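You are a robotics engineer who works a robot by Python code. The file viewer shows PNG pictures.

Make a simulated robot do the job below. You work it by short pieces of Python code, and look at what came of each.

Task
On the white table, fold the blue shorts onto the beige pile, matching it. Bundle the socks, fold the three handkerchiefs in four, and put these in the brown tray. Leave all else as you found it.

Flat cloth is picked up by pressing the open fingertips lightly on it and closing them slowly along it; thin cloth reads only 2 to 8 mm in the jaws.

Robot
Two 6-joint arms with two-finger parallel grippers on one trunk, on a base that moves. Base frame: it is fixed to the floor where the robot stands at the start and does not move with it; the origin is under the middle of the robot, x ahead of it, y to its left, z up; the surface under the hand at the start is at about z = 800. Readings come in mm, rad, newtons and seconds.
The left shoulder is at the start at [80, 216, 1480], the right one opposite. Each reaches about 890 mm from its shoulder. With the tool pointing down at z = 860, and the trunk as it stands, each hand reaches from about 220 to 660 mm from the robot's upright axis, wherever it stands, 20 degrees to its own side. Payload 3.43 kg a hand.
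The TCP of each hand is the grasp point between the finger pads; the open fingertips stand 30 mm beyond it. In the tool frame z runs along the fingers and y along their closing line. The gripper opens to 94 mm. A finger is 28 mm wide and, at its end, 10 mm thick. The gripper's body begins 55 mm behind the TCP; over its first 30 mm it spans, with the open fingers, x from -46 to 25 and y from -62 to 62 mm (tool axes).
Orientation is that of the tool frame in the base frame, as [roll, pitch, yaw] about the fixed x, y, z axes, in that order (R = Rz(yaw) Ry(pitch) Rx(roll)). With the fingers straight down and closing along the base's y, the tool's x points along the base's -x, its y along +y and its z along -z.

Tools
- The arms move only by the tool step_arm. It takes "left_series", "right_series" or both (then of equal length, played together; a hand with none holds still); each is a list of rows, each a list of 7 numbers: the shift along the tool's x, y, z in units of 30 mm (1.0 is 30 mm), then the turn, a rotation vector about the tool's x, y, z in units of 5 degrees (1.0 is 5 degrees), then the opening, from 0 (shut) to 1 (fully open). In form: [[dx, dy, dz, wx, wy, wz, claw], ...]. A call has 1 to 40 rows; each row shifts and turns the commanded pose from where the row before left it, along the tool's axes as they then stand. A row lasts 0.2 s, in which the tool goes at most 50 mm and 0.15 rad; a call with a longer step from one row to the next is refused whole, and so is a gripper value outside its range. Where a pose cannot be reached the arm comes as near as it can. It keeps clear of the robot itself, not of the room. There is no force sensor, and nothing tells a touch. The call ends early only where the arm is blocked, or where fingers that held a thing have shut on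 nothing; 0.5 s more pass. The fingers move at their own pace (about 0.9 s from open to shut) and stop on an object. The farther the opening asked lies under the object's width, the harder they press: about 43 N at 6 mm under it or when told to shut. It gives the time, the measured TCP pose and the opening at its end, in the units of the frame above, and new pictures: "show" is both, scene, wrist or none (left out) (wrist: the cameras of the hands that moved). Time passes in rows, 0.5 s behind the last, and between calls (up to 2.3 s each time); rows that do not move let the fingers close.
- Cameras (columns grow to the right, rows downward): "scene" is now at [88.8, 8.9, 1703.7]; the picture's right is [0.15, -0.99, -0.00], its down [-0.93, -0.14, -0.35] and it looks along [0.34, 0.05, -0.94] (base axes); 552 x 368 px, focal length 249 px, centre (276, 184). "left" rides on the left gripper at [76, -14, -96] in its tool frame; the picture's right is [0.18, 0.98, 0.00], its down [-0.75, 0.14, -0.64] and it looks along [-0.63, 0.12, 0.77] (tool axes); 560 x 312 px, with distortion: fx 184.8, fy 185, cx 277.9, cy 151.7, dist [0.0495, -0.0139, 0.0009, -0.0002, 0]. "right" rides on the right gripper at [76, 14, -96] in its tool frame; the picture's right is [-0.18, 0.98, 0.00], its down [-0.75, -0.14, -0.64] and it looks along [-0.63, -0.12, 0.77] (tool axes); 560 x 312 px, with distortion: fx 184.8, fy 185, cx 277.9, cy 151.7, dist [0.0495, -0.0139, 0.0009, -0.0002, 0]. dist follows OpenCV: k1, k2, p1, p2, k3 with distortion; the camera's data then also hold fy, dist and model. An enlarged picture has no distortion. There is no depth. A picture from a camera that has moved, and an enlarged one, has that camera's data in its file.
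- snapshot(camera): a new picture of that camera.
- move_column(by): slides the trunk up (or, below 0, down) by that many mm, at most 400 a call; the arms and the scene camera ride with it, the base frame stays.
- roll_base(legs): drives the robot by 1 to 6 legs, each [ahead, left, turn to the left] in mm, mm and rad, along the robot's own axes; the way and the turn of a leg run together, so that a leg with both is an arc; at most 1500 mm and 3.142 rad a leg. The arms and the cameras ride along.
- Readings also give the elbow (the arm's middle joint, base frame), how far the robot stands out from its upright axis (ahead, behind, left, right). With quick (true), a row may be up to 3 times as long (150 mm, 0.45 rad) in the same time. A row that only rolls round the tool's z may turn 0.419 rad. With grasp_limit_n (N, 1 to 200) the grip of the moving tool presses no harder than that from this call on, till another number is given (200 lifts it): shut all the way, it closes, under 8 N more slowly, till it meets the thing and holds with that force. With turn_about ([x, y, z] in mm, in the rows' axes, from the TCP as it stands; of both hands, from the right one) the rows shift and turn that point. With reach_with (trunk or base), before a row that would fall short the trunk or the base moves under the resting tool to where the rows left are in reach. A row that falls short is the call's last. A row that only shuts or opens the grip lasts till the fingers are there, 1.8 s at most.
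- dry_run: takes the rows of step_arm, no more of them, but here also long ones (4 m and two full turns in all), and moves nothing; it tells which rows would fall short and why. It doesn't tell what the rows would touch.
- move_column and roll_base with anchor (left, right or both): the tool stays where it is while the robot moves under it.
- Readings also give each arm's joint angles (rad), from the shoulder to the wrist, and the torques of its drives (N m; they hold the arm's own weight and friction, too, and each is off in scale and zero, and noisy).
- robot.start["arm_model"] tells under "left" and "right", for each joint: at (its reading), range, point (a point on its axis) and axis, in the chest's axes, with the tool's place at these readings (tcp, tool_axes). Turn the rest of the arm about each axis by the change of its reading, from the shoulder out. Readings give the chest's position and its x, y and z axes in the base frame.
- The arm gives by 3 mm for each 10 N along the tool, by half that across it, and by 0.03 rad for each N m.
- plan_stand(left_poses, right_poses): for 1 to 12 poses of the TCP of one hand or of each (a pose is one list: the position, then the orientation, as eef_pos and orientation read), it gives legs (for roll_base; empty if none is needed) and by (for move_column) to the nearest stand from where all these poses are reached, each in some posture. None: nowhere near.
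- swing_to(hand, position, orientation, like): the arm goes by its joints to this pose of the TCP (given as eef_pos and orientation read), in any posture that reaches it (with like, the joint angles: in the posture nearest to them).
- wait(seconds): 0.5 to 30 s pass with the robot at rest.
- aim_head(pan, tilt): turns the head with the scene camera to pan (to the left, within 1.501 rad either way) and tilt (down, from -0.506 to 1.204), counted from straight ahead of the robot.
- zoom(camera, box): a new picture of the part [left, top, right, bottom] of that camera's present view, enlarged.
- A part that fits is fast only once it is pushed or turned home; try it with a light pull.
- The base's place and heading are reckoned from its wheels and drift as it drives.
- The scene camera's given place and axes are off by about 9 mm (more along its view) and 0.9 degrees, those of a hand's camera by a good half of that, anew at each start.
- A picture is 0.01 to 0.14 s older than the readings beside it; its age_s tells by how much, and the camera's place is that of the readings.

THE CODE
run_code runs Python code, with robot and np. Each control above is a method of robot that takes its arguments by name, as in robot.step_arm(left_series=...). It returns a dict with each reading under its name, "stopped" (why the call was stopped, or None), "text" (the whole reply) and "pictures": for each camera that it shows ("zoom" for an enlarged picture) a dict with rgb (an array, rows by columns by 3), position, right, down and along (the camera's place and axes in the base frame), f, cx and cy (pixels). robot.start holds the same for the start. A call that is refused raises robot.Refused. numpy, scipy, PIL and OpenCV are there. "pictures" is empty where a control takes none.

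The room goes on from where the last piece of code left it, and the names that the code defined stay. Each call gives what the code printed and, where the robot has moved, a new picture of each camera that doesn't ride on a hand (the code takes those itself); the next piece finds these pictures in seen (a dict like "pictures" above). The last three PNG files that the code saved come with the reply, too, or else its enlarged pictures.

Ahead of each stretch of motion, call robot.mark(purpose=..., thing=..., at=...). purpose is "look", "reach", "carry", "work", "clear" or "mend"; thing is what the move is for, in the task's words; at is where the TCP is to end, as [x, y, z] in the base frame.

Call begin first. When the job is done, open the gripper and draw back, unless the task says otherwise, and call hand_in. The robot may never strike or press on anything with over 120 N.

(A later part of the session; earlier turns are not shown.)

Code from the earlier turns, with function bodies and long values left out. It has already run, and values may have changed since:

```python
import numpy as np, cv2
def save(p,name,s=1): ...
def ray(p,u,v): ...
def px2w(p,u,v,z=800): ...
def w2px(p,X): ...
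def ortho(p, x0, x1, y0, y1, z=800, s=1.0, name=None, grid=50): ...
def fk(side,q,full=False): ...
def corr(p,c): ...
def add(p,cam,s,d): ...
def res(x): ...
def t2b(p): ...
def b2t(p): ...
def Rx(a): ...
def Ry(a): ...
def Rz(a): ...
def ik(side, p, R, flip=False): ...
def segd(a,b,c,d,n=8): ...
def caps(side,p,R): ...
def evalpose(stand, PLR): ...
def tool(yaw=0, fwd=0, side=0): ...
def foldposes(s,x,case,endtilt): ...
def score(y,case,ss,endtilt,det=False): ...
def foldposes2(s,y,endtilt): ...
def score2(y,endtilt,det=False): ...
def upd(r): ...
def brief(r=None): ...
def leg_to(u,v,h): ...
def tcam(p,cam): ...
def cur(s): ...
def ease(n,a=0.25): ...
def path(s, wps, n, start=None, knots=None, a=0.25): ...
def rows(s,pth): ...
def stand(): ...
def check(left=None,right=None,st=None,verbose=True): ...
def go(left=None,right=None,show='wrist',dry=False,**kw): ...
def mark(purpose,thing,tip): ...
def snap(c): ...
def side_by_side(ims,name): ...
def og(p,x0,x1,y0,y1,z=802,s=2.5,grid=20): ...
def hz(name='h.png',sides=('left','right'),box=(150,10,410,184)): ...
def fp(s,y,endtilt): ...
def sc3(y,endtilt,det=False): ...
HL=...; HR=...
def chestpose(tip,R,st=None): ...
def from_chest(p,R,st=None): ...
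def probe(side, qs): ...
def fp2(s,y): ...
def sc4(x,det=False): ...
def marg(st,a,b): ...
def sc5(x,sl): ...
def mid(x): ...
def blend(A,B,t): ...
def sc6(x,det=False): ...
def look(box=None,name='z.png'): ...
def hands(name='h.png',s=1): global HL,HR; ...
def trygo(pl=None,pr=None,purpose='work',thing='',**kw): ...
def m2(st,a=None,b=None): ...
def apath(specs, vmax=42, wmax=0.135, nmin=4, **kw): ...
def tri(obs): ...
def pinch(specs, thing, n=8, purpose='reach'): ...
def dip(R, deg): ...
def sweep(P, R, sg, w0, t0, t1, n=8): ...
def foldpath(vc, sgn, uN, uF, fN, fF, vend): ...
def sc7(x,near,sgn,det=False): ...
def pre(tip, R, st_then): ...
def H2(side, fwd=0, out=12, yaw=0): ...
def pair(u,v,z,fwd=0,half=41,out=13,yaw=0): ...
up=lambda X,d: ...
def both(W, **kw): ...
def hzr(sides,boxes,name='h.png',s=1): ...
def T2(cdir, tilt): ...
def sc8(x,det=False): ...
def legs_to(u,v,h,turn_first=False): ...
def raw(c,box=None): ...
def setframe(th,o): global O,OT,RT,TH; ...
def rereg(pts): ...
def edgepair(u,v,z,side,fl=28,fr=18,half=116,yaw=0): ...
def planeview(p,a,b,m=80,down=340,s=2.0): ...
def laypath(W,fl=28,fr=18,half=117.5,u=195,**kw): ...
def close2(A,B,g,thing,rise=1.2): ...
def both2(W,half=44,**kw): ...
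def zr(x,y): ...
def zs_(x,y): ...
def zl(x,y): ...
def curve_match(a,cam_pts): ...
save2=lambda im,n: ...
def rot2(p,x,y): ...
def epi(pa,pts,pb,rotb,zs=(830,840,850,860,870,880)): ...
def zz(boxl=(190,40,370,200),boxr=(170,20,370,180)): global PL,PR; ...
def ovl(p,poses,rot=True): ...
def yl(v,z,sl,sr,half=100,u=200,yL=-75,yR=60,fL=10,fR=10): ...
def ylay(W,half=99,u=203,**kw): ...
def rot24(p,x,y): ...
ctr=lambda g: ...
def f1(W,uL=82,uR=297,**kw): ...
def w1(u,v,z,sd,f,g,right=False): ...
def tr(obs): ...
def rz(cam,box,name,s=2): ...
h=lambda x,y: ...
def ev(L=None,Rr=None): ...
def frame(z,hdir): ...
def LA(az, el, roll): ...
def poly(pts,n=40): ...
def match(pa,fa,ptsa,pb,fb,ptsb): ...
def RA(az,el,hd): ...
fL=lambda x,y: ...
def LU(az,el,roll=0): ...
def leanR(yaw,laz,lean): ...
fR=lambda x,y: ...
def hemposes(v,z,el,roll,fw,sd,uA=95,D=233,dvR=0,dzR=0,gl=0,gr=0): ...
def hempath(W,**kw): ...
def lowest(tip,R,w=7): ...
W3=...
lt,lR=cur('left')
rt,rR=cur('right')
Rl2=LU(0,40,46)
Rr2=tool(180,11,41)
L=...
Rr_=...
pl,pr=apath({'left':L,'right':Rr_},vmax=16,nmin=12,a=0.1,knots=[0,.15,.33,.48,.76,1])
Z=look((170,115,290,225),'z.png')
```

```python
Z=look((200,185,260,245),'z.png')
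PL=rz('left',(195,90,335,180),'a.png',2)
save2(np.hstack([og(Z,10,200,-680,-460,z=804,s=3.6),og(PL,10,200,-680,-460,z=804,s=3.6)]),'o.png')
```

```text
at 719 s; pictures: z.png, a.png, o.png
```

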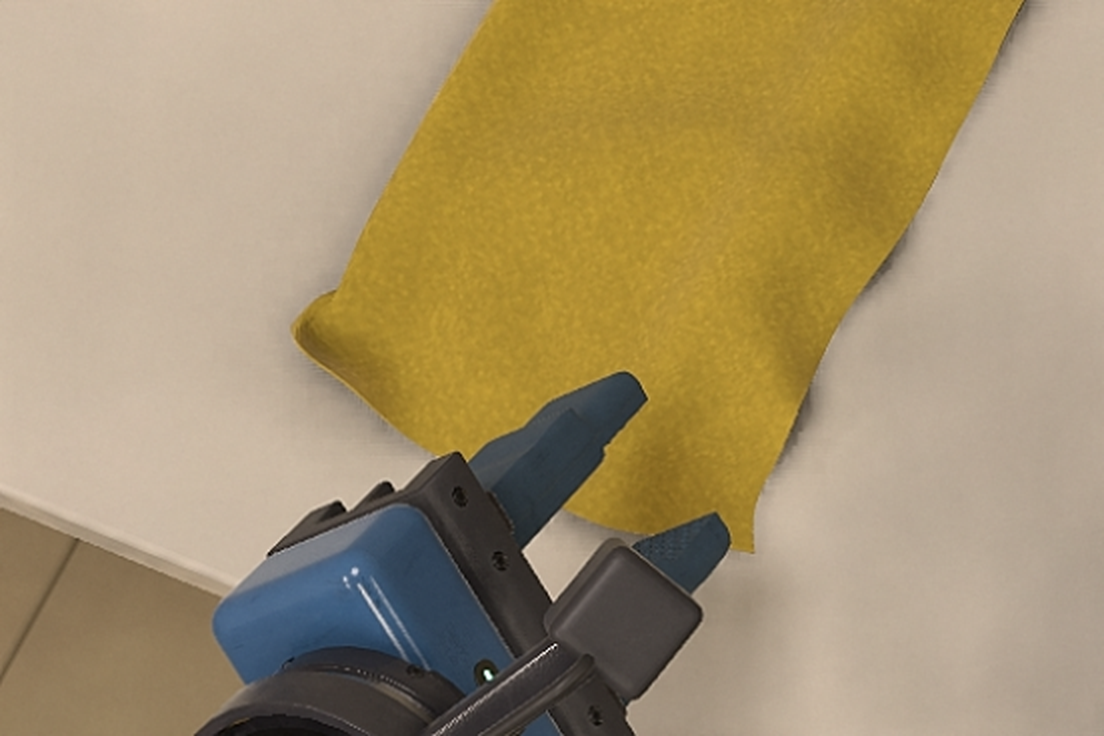

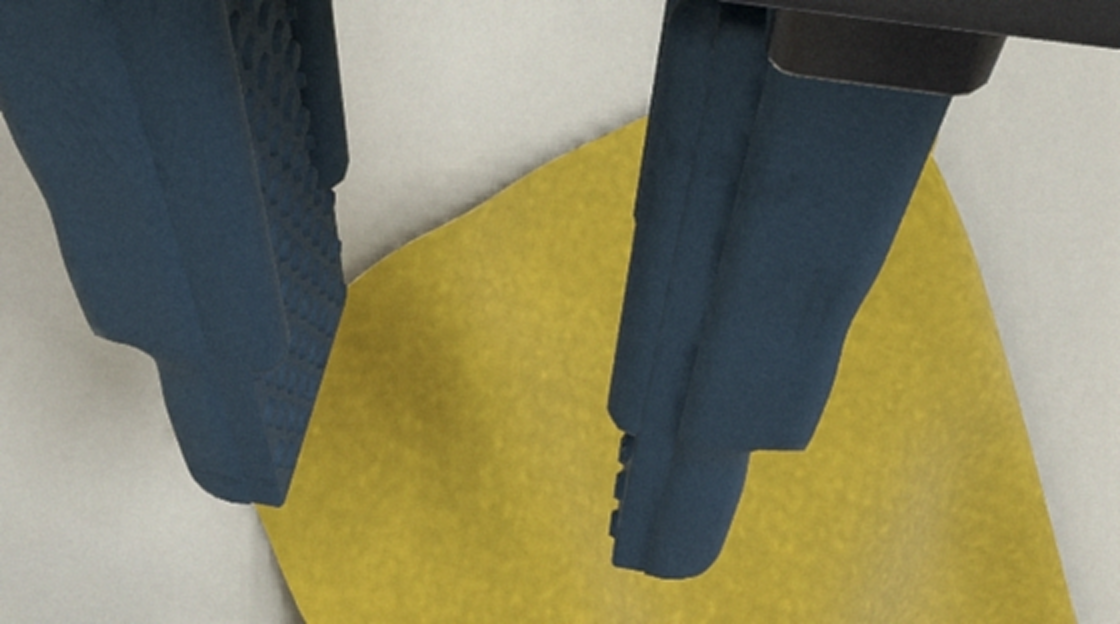

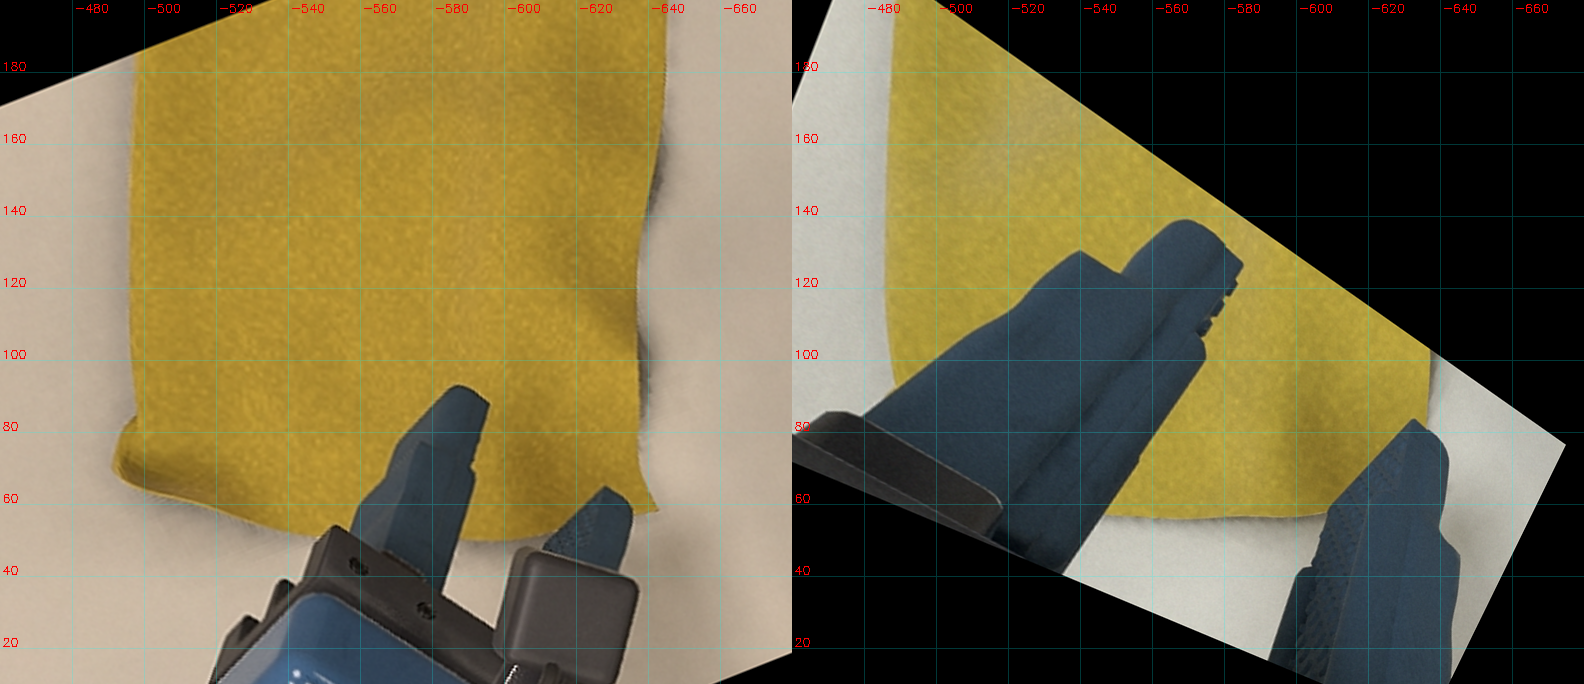

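```python
RF=tool(88,0,0); PF=np.array([205,-563,799.8])
pl,pr=apath({'right':[(np.array([300,-618,874.]),tool(146,6,22),52),(np.array([228,-574,856.]),tool(104,1,5),80),(PF+[0,0,28],RF,84),(PF+[0,0,6],RF,84),(PF,RF,84)]},vmax=22,wmax=0.135,nmin=12,knots=[0,.27,.62,.79,.93,1],a=0.15)
print(len(pr)); ok=trygo(None,pr,'reach','yellow handkerchief')
PR=rz('right',(150,20,410,200),'b.png',2)
PL=rz('left',(190,0,370,130),'a.png',2)
```

```text
19
clear 86 | L reach 261 joint 0.53 elbow 217 | R reach 58 joint 0.38 elbow 193 [18  0  0  0 18 11  0]
t 723.1 stopped None base [152.3, -891.8, 0.796] chest [149.2, -892.8, 1405.1]
left tip [  55.5 -619.9  861.6] zax [ 0.77  0.   -0.64] w 33.3 q [-0.386, -0.548, 0.0, 2.035, 0.283, -0.646, 1.967] tq [0.37, -0.62, 1.27, 6.68, 0.19, 0.91, 0.02] ('cmd err', array([ 0.4, -1.3,  0.5]))
right tip [ 206.3 -563.3  802.1] zax [ 0. -0. -1.] w 83.3 q [-0.476, 0.447, 0.0, 1.061, -0.002, -1.506, -0.454] tq [0.15, 14.41, -0.31, 5.46, 0.08, 0.21, -0.22] ('cmd err', array([ 1.2, -0.3,  2.3]))
at 723 s; pictures: scene, b.png, a.png
```

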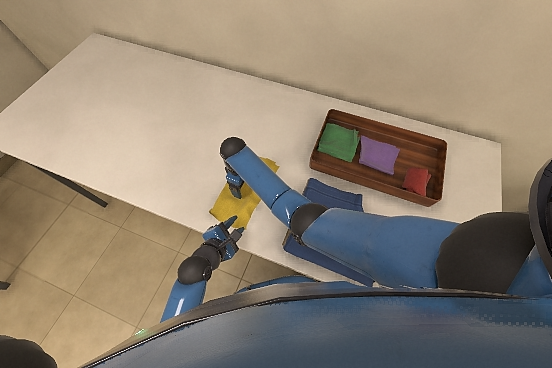

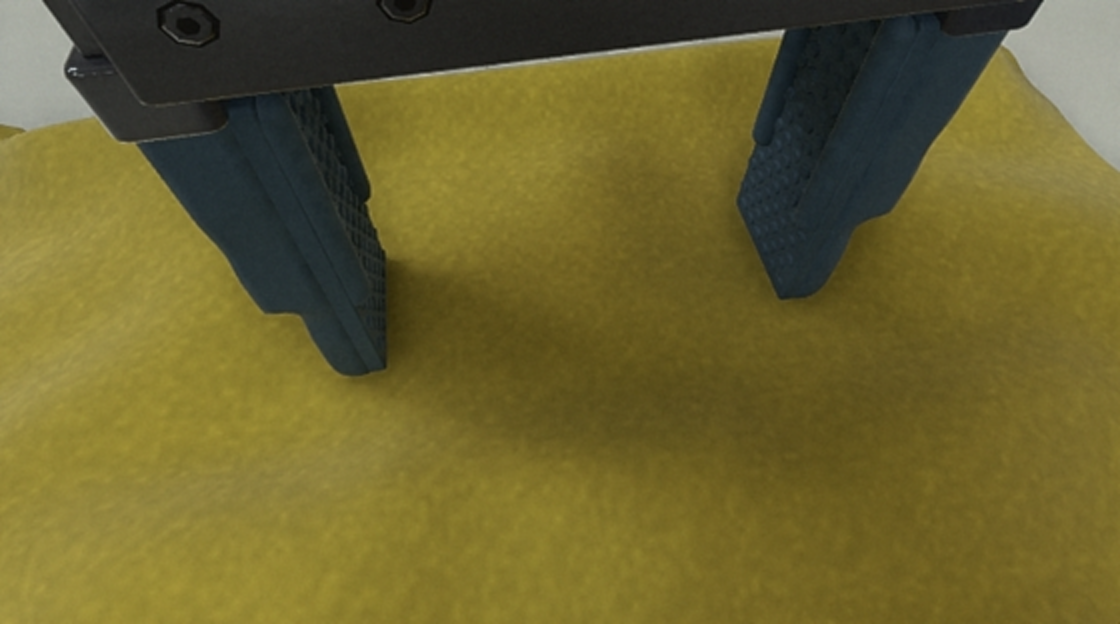

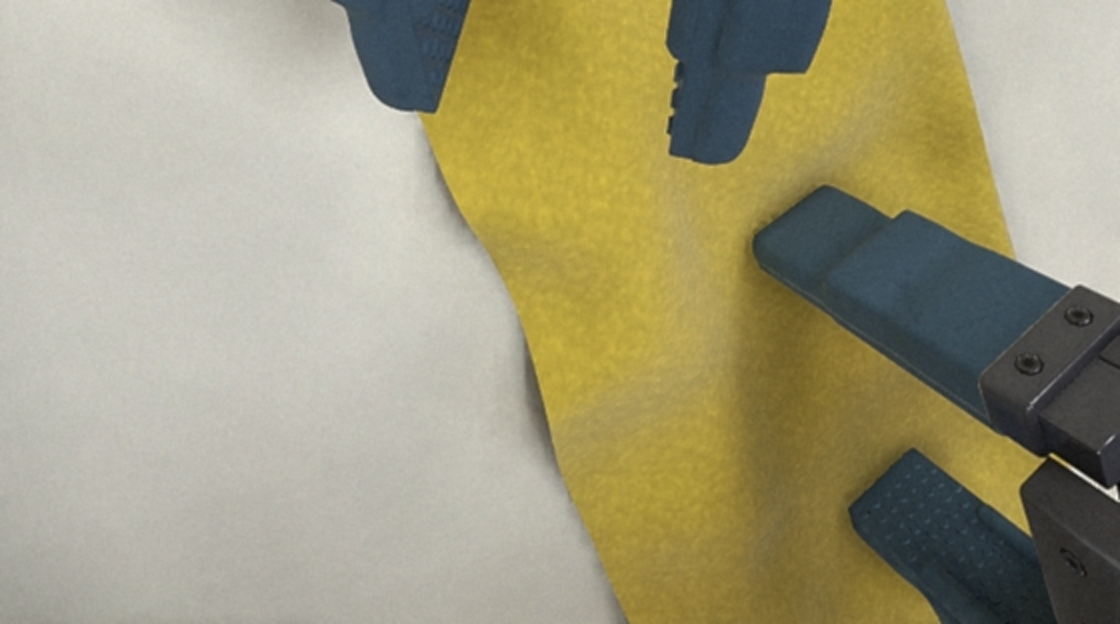

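```python
P2=PF+[0,0,-1.2]
pr=[(P2,RF,84)]+[(P2+[0,0,1.4*t**3],RF,84*(1-t)) for t in np.linspace(0,1,15)[1:]]+[(P2+[0,0,1.6],RF,0)]*3
ok=trygo(None,pr,'work','yellow handkerchief')
PR=rz('right',(130,0,430,200),'b.png',2)
PL=rz('left',(170,0,370,140),'a.png',2)
Z=look((195,140,285,235),'z.png')
```

```text
clear 86 | L reach 261 joint 0.53 elbow 217 | R reach 57 joint 0.49 elbow 235 [ 0  0  0  0  0  0 15]
t 737.8 stopped None base [152.3, -891.7, 0.796] chest [149.1, -892.9, 1405.1]
left tip [  55.4 -619.9  861.7] zax [ 0.77  0.   -0.64] w 33.3 q [-0.386, -0.548, 0.0, 2.035, 0.283, -0.646, 1.967] tq [0.41, -0.72, 0.74, 6.53, 0.13, 0.87, 0.04] ('cmd err', array([ 0.3, -1.3,  0.6]))
right tip [ 206.7 -562.9  803.5] zax [ 0.  0. -1.] w 6.5 q [-0.476, 0.445, 0.0, 1.068, -0.003, -1.51, -0.454] tq [-0.35, 12.93, -0.19, 4.57, 0.14, -0.03, -0.19] ('cmd err', array([1.6, 0. , 3.3]))
at 738 s; pictures: scene, b.png, a.png, z.png
```

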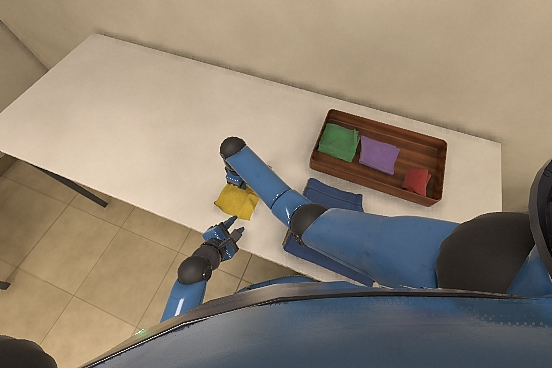

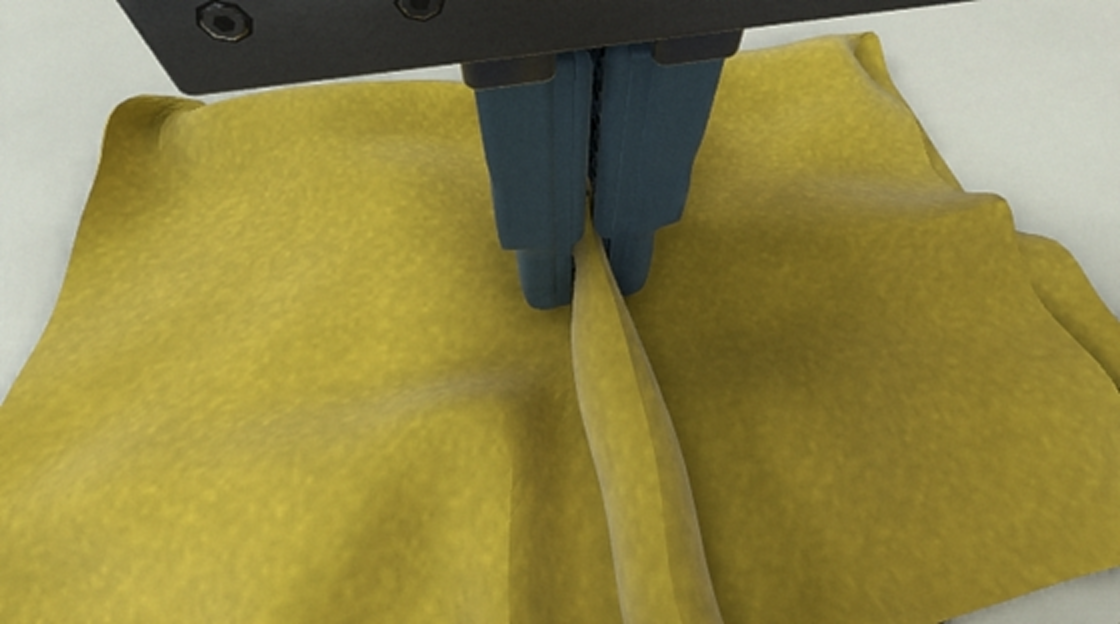

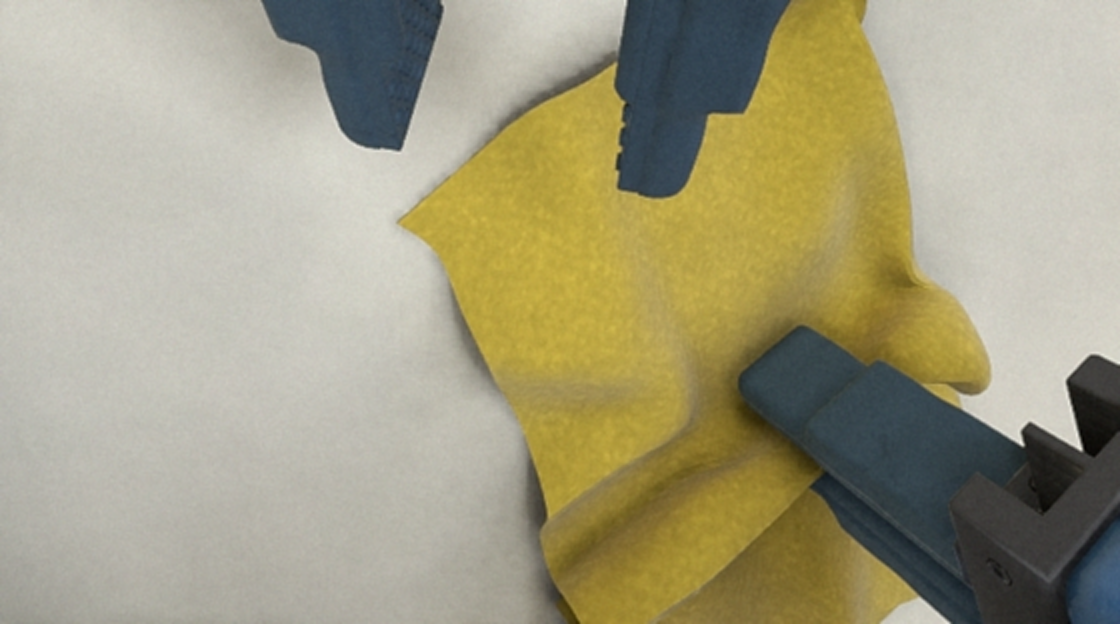

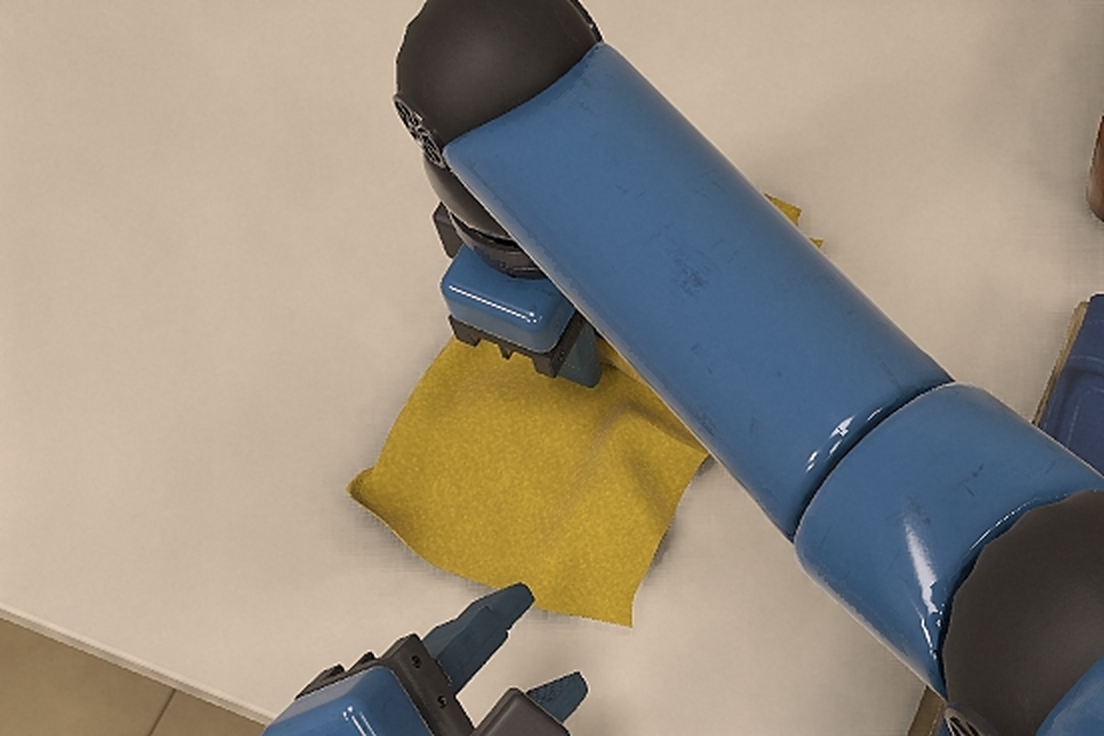

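```python
pr=[(np.array([205,-563,z]),RF,0) for z in (803,805.5,808,812,818,826,835,843,849,852)]
ok=trygo(None,pr,'work','yellow handkerchief')
PR=rz('right',(110,0,450,190),'b.png',2)
PL=rz('left',(150,0,370,140),'a.png',2)
Z=look((195,140,285,235),'z.png')
```

```text
clear 87 | L reach 261 joint 0.53 elbow 217 | R reach 60 joint 0.33 elbow 231 [0 0 0 0 0 9 9]
t 740.2 stopped None base [152.3, -891.8, 0.796] chest [149.5, -892.4, 1405.0]
left tip [  55.6 -619.7  861.5] zax [ 0.77  0.   -0.64] w 33.3 q [-0.386, -0.548, 0.0, 2.035, 0.283, -0.646, 1.967] tq [0.28, -0.68, 1.35, 7.6, 0.18, 0.9, 0.04] ('cmd err', array([ 0.6, -1.1,  0.4]))
right tip [ 205.9 -563.9  852.3] zax [ 0. -0. -1.] w 6.3 q [-0.476, 0.426, 0.0, 1.251, -0.002, -1.677, -0.454] tq [0.03, 16.31, -0.2, 6.42, -0.01, -0.09, -0.18] ('cmd err', array([ 0.9, -0.9,  0.3]))
at 740 s; pictures: scene, b.png, a.png, z.png
```

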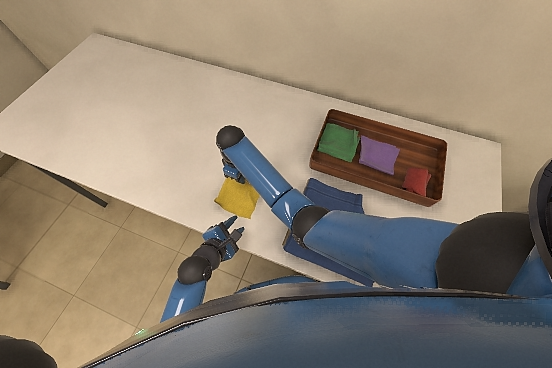

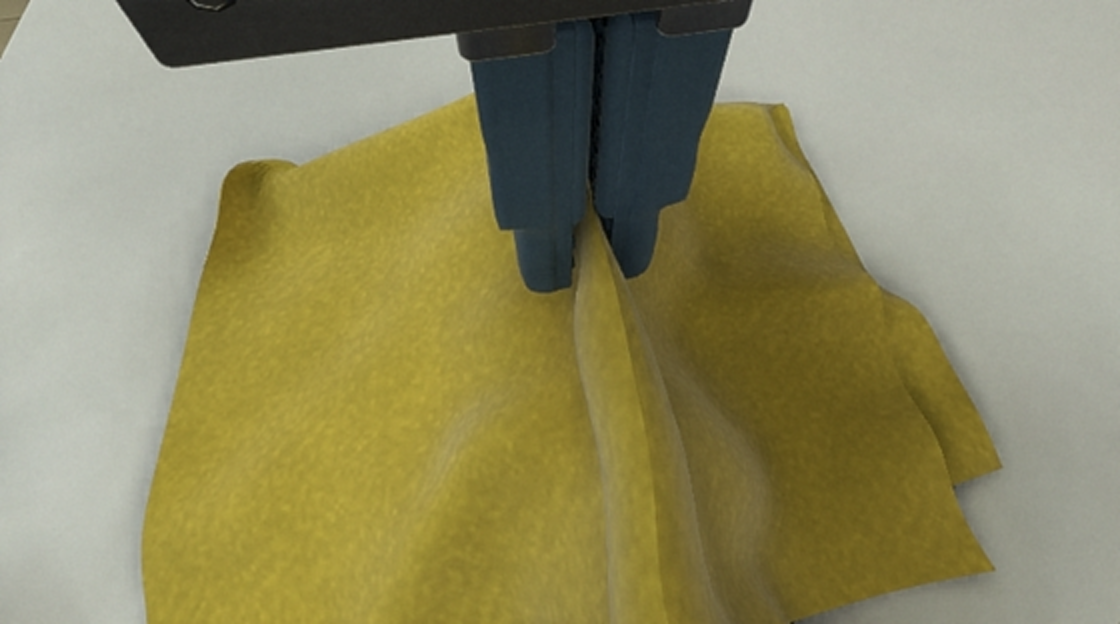

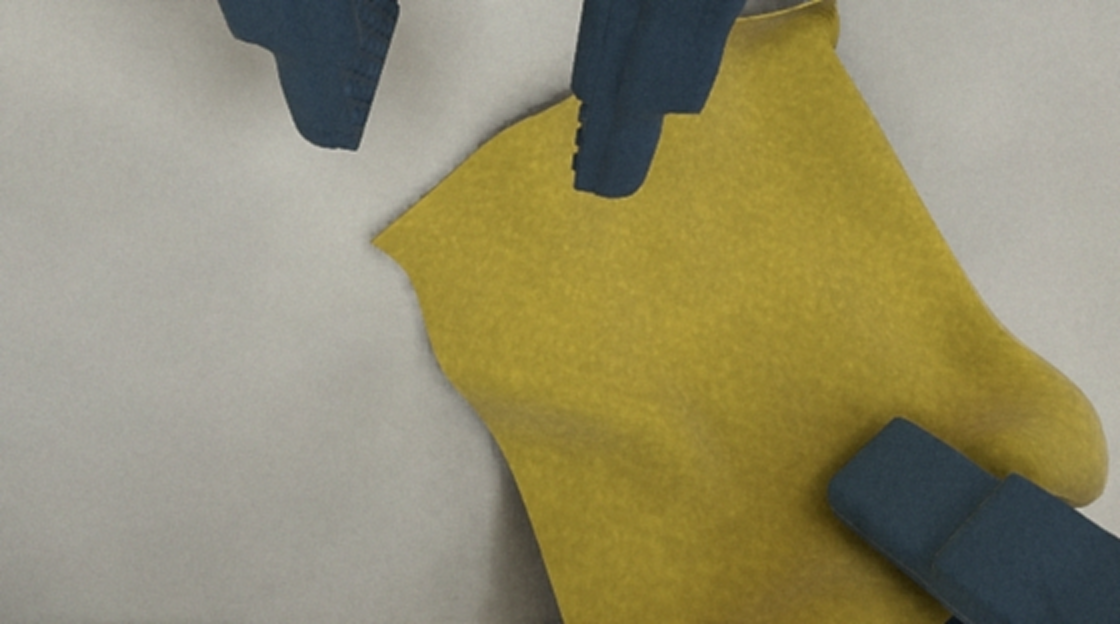

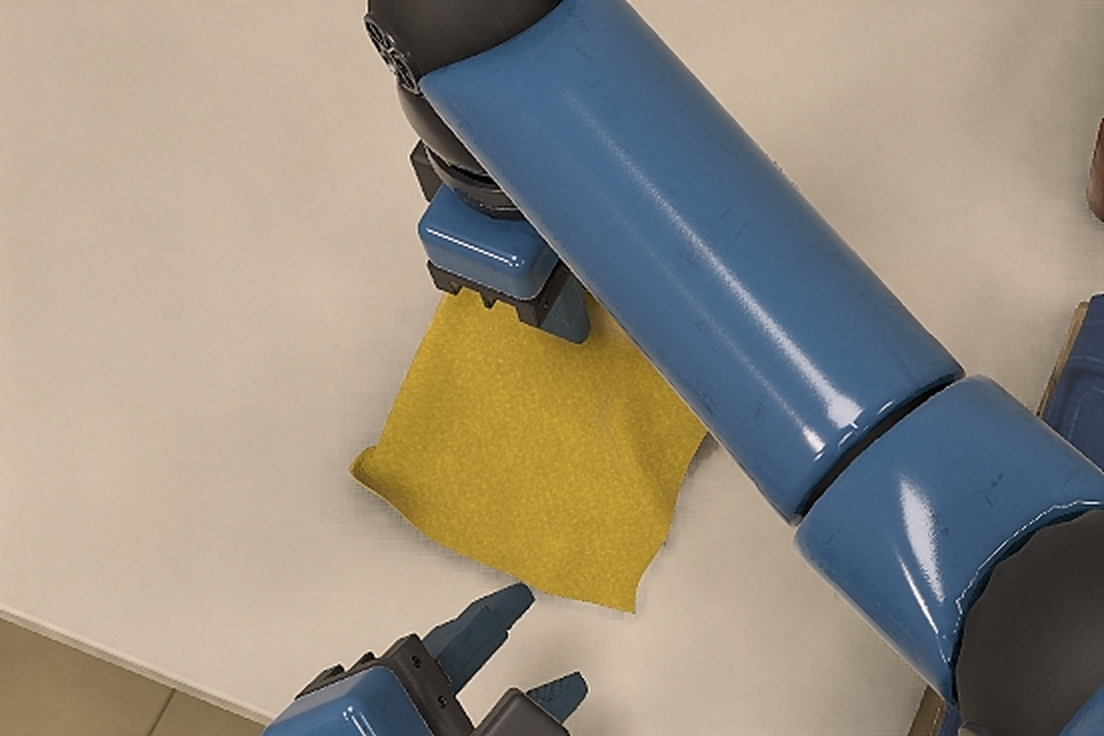

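```python
pl,pr=apath({'right':[(np.array([205,-563,895.]),tool(88,0,0),0),(np.array([205,-563,945.]),tool(89,3,1),0)]},vmax=13,nmin=8)
ok=trygo(None,pr,'work','yellow handkerchief')
PR=rz('right',(150,0,410,190),'b.png',2)
PL=rz('left',(110,0,330,130),'a.png',2)
Z=look((195,130,285,225),'z.png')
```

```text
clear 98 | L reach 261 joint 0.53 elbow 217 | R reach 90 joint 0.08 elbow 231 [ 0  0  0  0  0 10  0]
t 742.8 stopped None base [152.3, -891.8, 0.796] chest [149.5, -892.4, 1405.1]
left tip [  55.6 -619.6  861.5] zax [ 0.77  0.   -0.64] w 33.3 q [-0.386, -0.548, 0.0, 2.035, 0.283, -0.646, 1.967] tq [0.45, -0.95, 0.97, 6.94, 0.23, 0.86, 0.03] ('cmd err', array([ 0.6, -1. ,  0.4]))
right tip [ 205.6 -563.3  945.6] zax [ 0.05  0.02 -1.  ] w 6.3 q [-0.494, 0.438, 0.0, 1.525, -0.042, -1.927, -0.464] tq [-0.44, 15.77, -0.38, 6.59, -0.03, 0.01, -0.15] ('cmd err', array([ 0.6, -0.3,  0.6]))
at 744 s; pictures: scene, b.png, a.png, z.png
```

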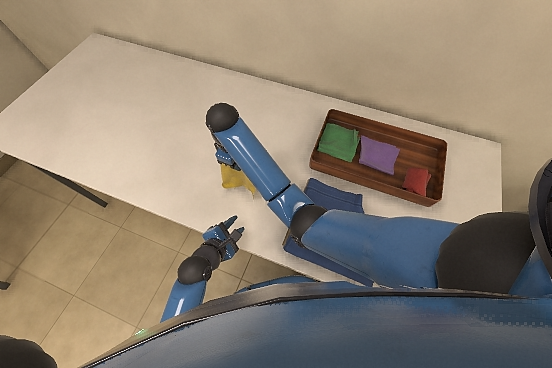

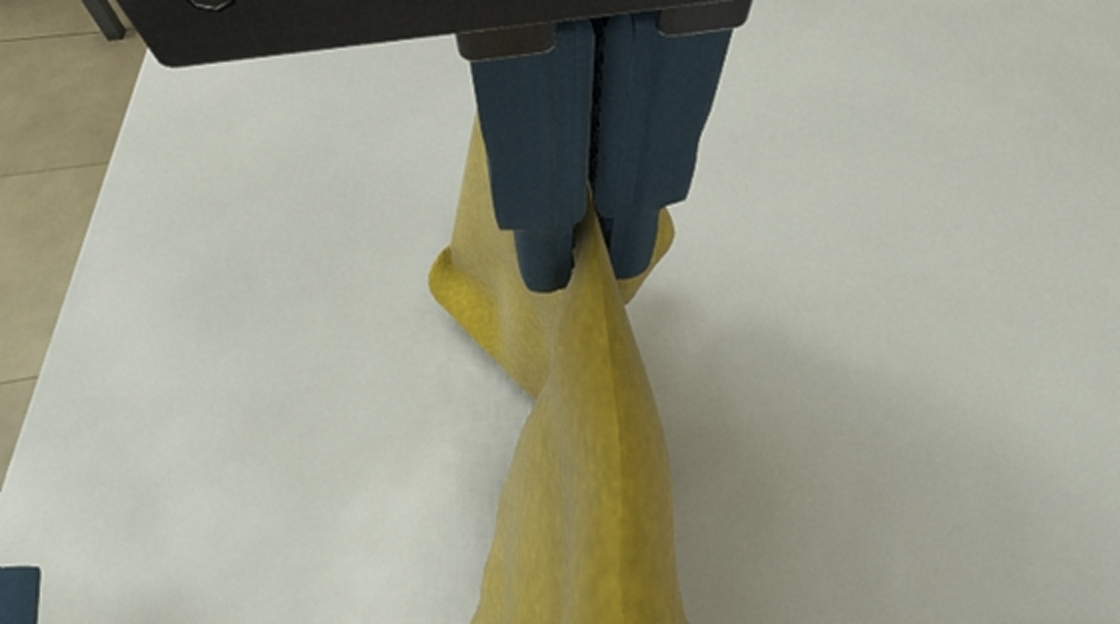

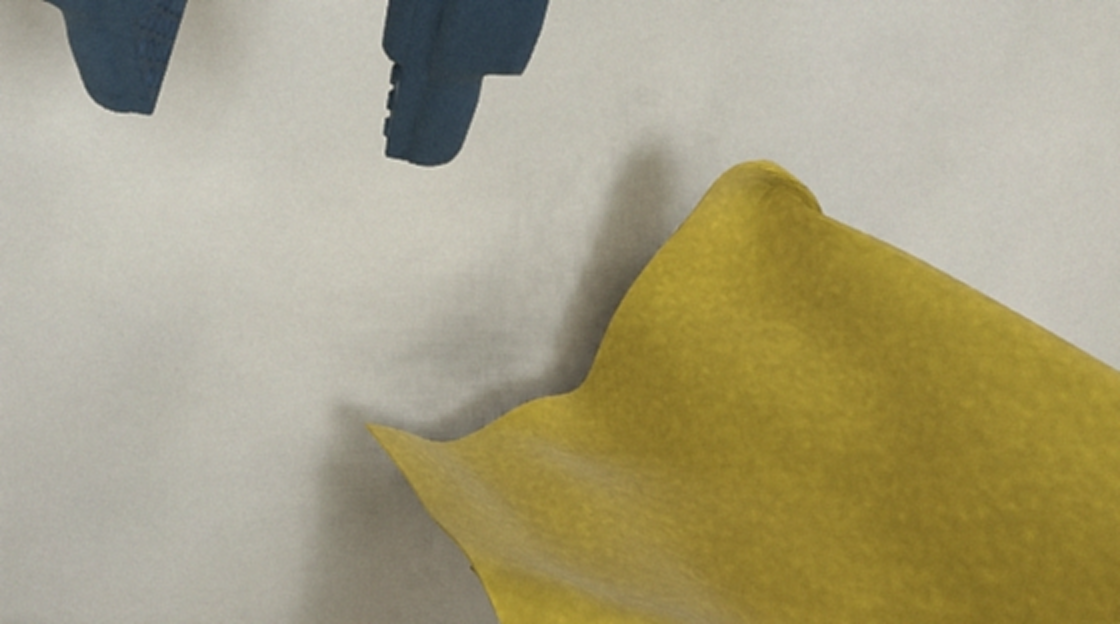

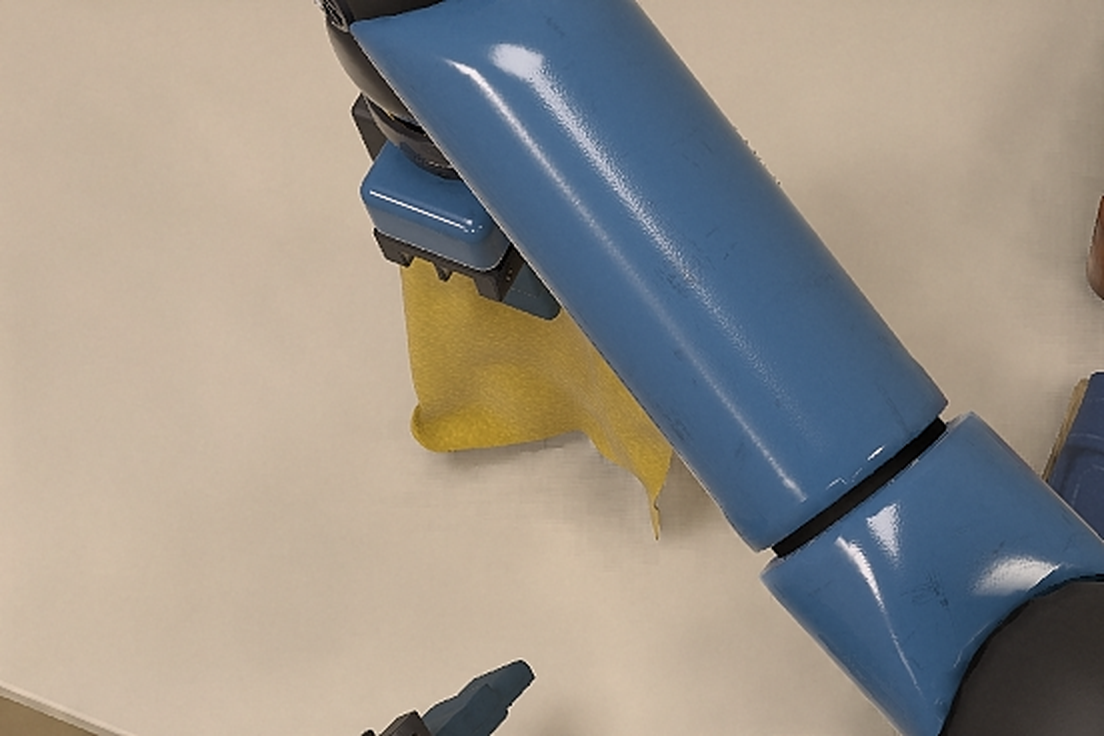

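```python
hands('h.png',1.5)
fL=lambda x,y:rot2(PL,x,y); fR=lambda x,y:rot2(PR,x,y)
print('Y2',tr([(Z,*h(658,540)),(PL,*fL(367,424))]))
print('P',tr([(Z,*h(418,440)),(PL,*fL(762,160)),(PR,*fR(430,280))]))
print('mid',tr([(Z,*h(585,432)),(PL,*fL(585,388))]))
ZT=look((300,100,460,215),'z.png')
save2(og(ZT,340,680,-1300,-720,z=812,s=2.4),'o.png')
```

```text
Y2 ([160.0, -626.0, 831.0], [1.2, 1.2])
P ([163.0, -510.0, 843.0], [3.4, 3.2, 5.5])
mid ([197.0, -572.0, 830.0], [1.2, 1.2])
at 744 s; pictures: h.png, z.png, o.png
```

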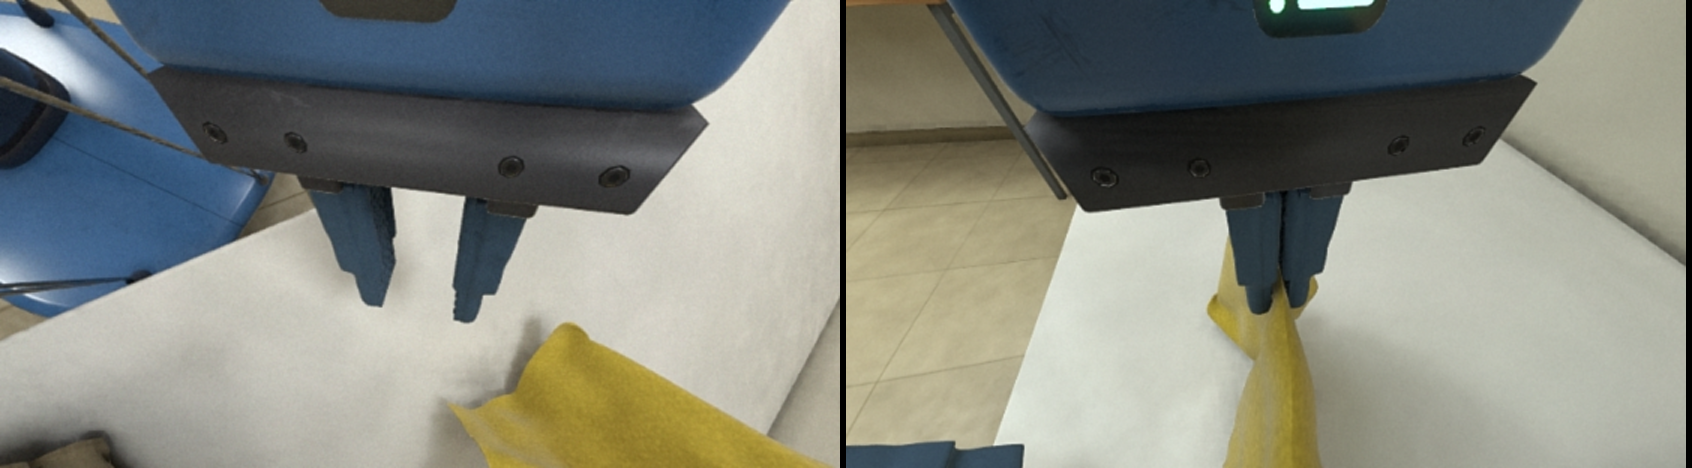

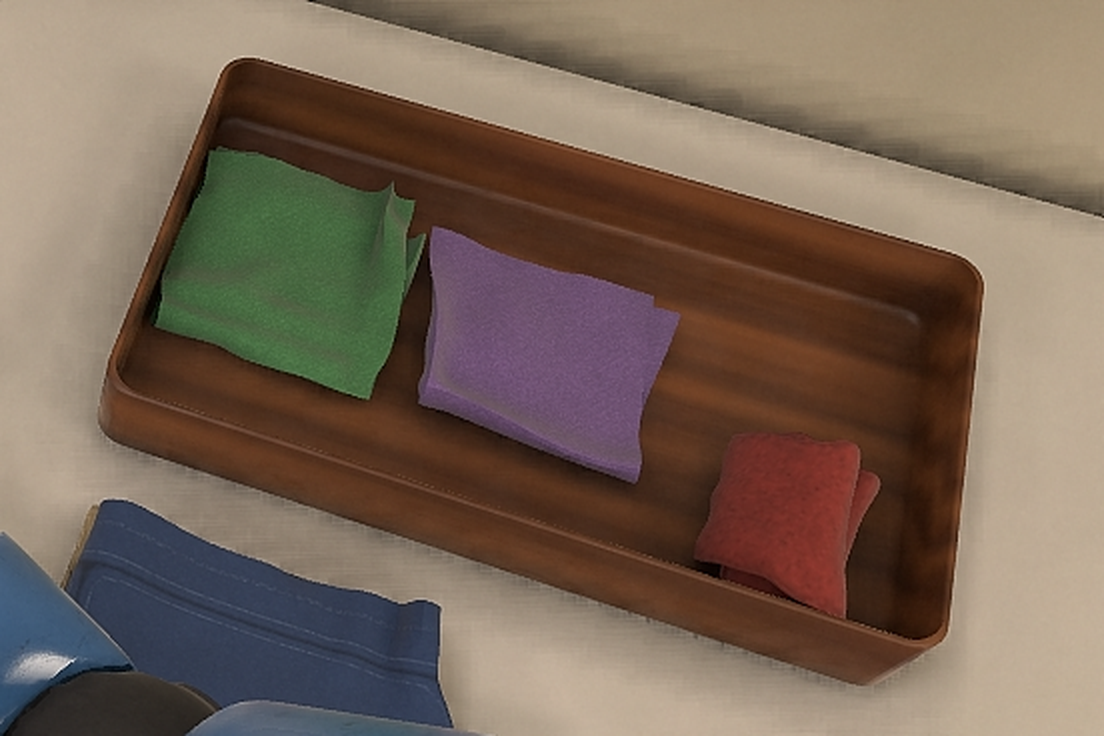

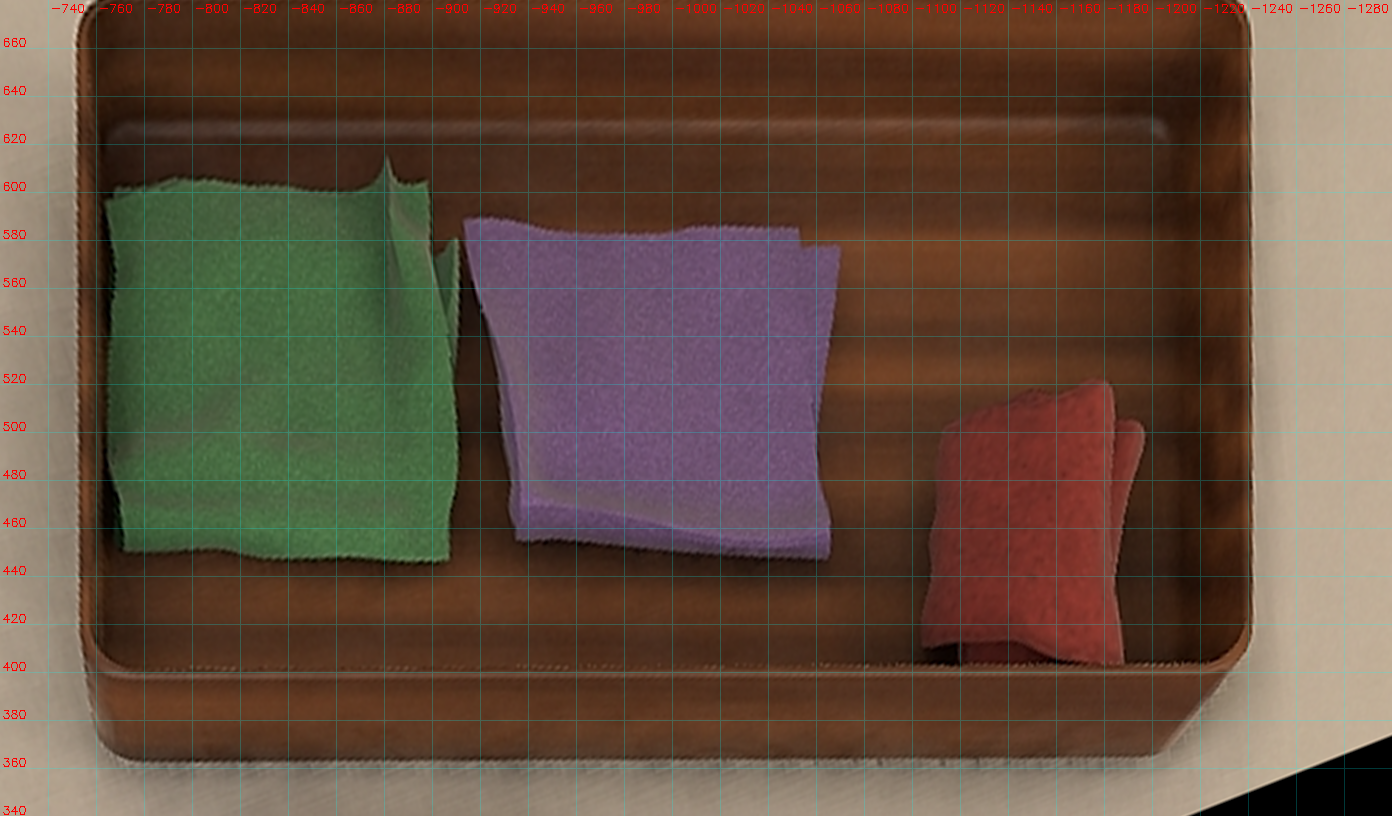

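```python
print('far +v corner',[px2w(PR,*fR(672,228),z=z).round() for z in (830,845,860)],[px2w(PR,*fR(627,305),z=z).round() for z in (830,845)])
for X in [(160,-626,831),(235,-626,835),(220,-626,835),(205,-640,950)]:
    q=w2px(HR,np.array(X,float)); print(X,(840+6+(559-q[0])*1.5).round(),((311-q[1])*1.5).round())
for yaw in (90,-90):
    for p,f in [((560,-990,1000),45),((590,-990,935),45),((500,-990,870),35),((470,-990,828),25)]:
        print(yaw,p,f,ev(None,(np.array(p,float),tool(yaw,f,0))))
```

```text
far +v corner [array([ 274., -503.,  830.]), array([ 268., -511.,  845.]), array([ 262., -520.,  860.])] [array([ 243., -535.,  830.]), array([ 239., -542.,  845.])]
(160, -626, 831) 1210.0 473.0
(235, -626, 835) 1321.0 442.0
(220, -626, 835) 1300.0 448.0
(205, -640, 950) 1317.0 473.0
90 (560, -990, 1000) 45 (277, {'right': ([0.56, 0.24, 0.0, 1.78, -0.03, -1.23, -1.53], 196, np.float64(0.77), 202)})
90 (590, -990, 935) 45 (282, {'right': ([0.57, 0.28, 0.0, 1.51, -0.03, -1.01, -1.52], 137, np.float64(1.0), 208)})
90 (500, -990, 870) 35 (268, {'right': ([0.56, 0.11, 0.0, 1.62, -0.03, -1.12, -1.52], 160, np.float64(0.89), 189)})
90 (470, -990, 828) 25 (268, {'right': ([0.56, 0.13, 0.0, 1.53, -0.02, -1.22, -1.52], 142, np.float64(0.79), 190)})
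-90 (560, -990, 1000) 45 (277, {'right': ([0.56, 0.24, 0.0, 1.78, -0.03, -1.23, 1.61], 196, np.float64(0.77), 202)})
-90 (590, -990, 935) 45 (282, {'right': ([0.57, 0.28, 0.0, 1.51, -0.03, -1.01, 1.62], 137, np.float64(1.0), 208)})
-90 (500, -990, 870) 35 (268, {'right': ([0.56, 0.11, 0.0, 1.62, -0.03, -1.12, 1.62], 160, np.float64(0.89), 189)})
-90 (470, -990, 828) 25 (268, {'right': ([0.56, 0.13, 0.0, 1.53, -0.02, -1.22, 1.62], 142, np.float64(0.79), 190)})
at 744 s; pictures: none, as the robot has not moved
```

```python
pl,pr=apath({'right':[(np.array([250,-610,995.]),tool(89,14,5),0),(np.array([400,-810,1012.]),tool(90,32,3),0),(np.array([510,-960,990.]),tool(90,45,0),0),(np.array([545,-990,962.]),tool(90,48,0),0)]},vmax=34,wmax=0.08,nmin=12,a=0.25)
print(len(pr)); ok=trygo(None,pr,'carry','yellow handkerchief')
hands('h.png',1.5)
PR=rz('right',(110,0,390,200),'b.png',2)
Z=look((320,85,450,200),'z.png')
```

```text
23
clear 118 | L reach 261 joint 0.53 elbow 217 | R reach 144 joint 0.04 elbow 188 [ 0  0  0  0  0  3 16]
t 748.7 stopped None base [152.3, -891.8, 0.796] chest [149.6, -892.6, 1405.1]
left tip [  55.7 -619.8  861.5] zax [ 0.76  0.   -0.64] w 33.3 q [-0.386, -0.548, 0.0, 2.035, 0.283, -0.646, 1.967] tq [-0.07, -0.66, 1.13, 6.57, 0.19, 0.86, 0.07] ('cmd err', array([ 0.6, -1.3,  0.4]))
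right tip [ 545.5 -991.6  963.1] zax [ 0.75 -0.   -0.67] w 6.3 q [0.564, 0.143, 0.0, 1.758, -0.035, -1.059, -1.525] tq [-0.29, 11.39, -0.28, 7.78, 0.01, 1.08, -0.19] ('cmd err', array([ 0.4, -1.6,  1. ]))
at 749 s; pictures: scene, h.png, b.png, z.png
```

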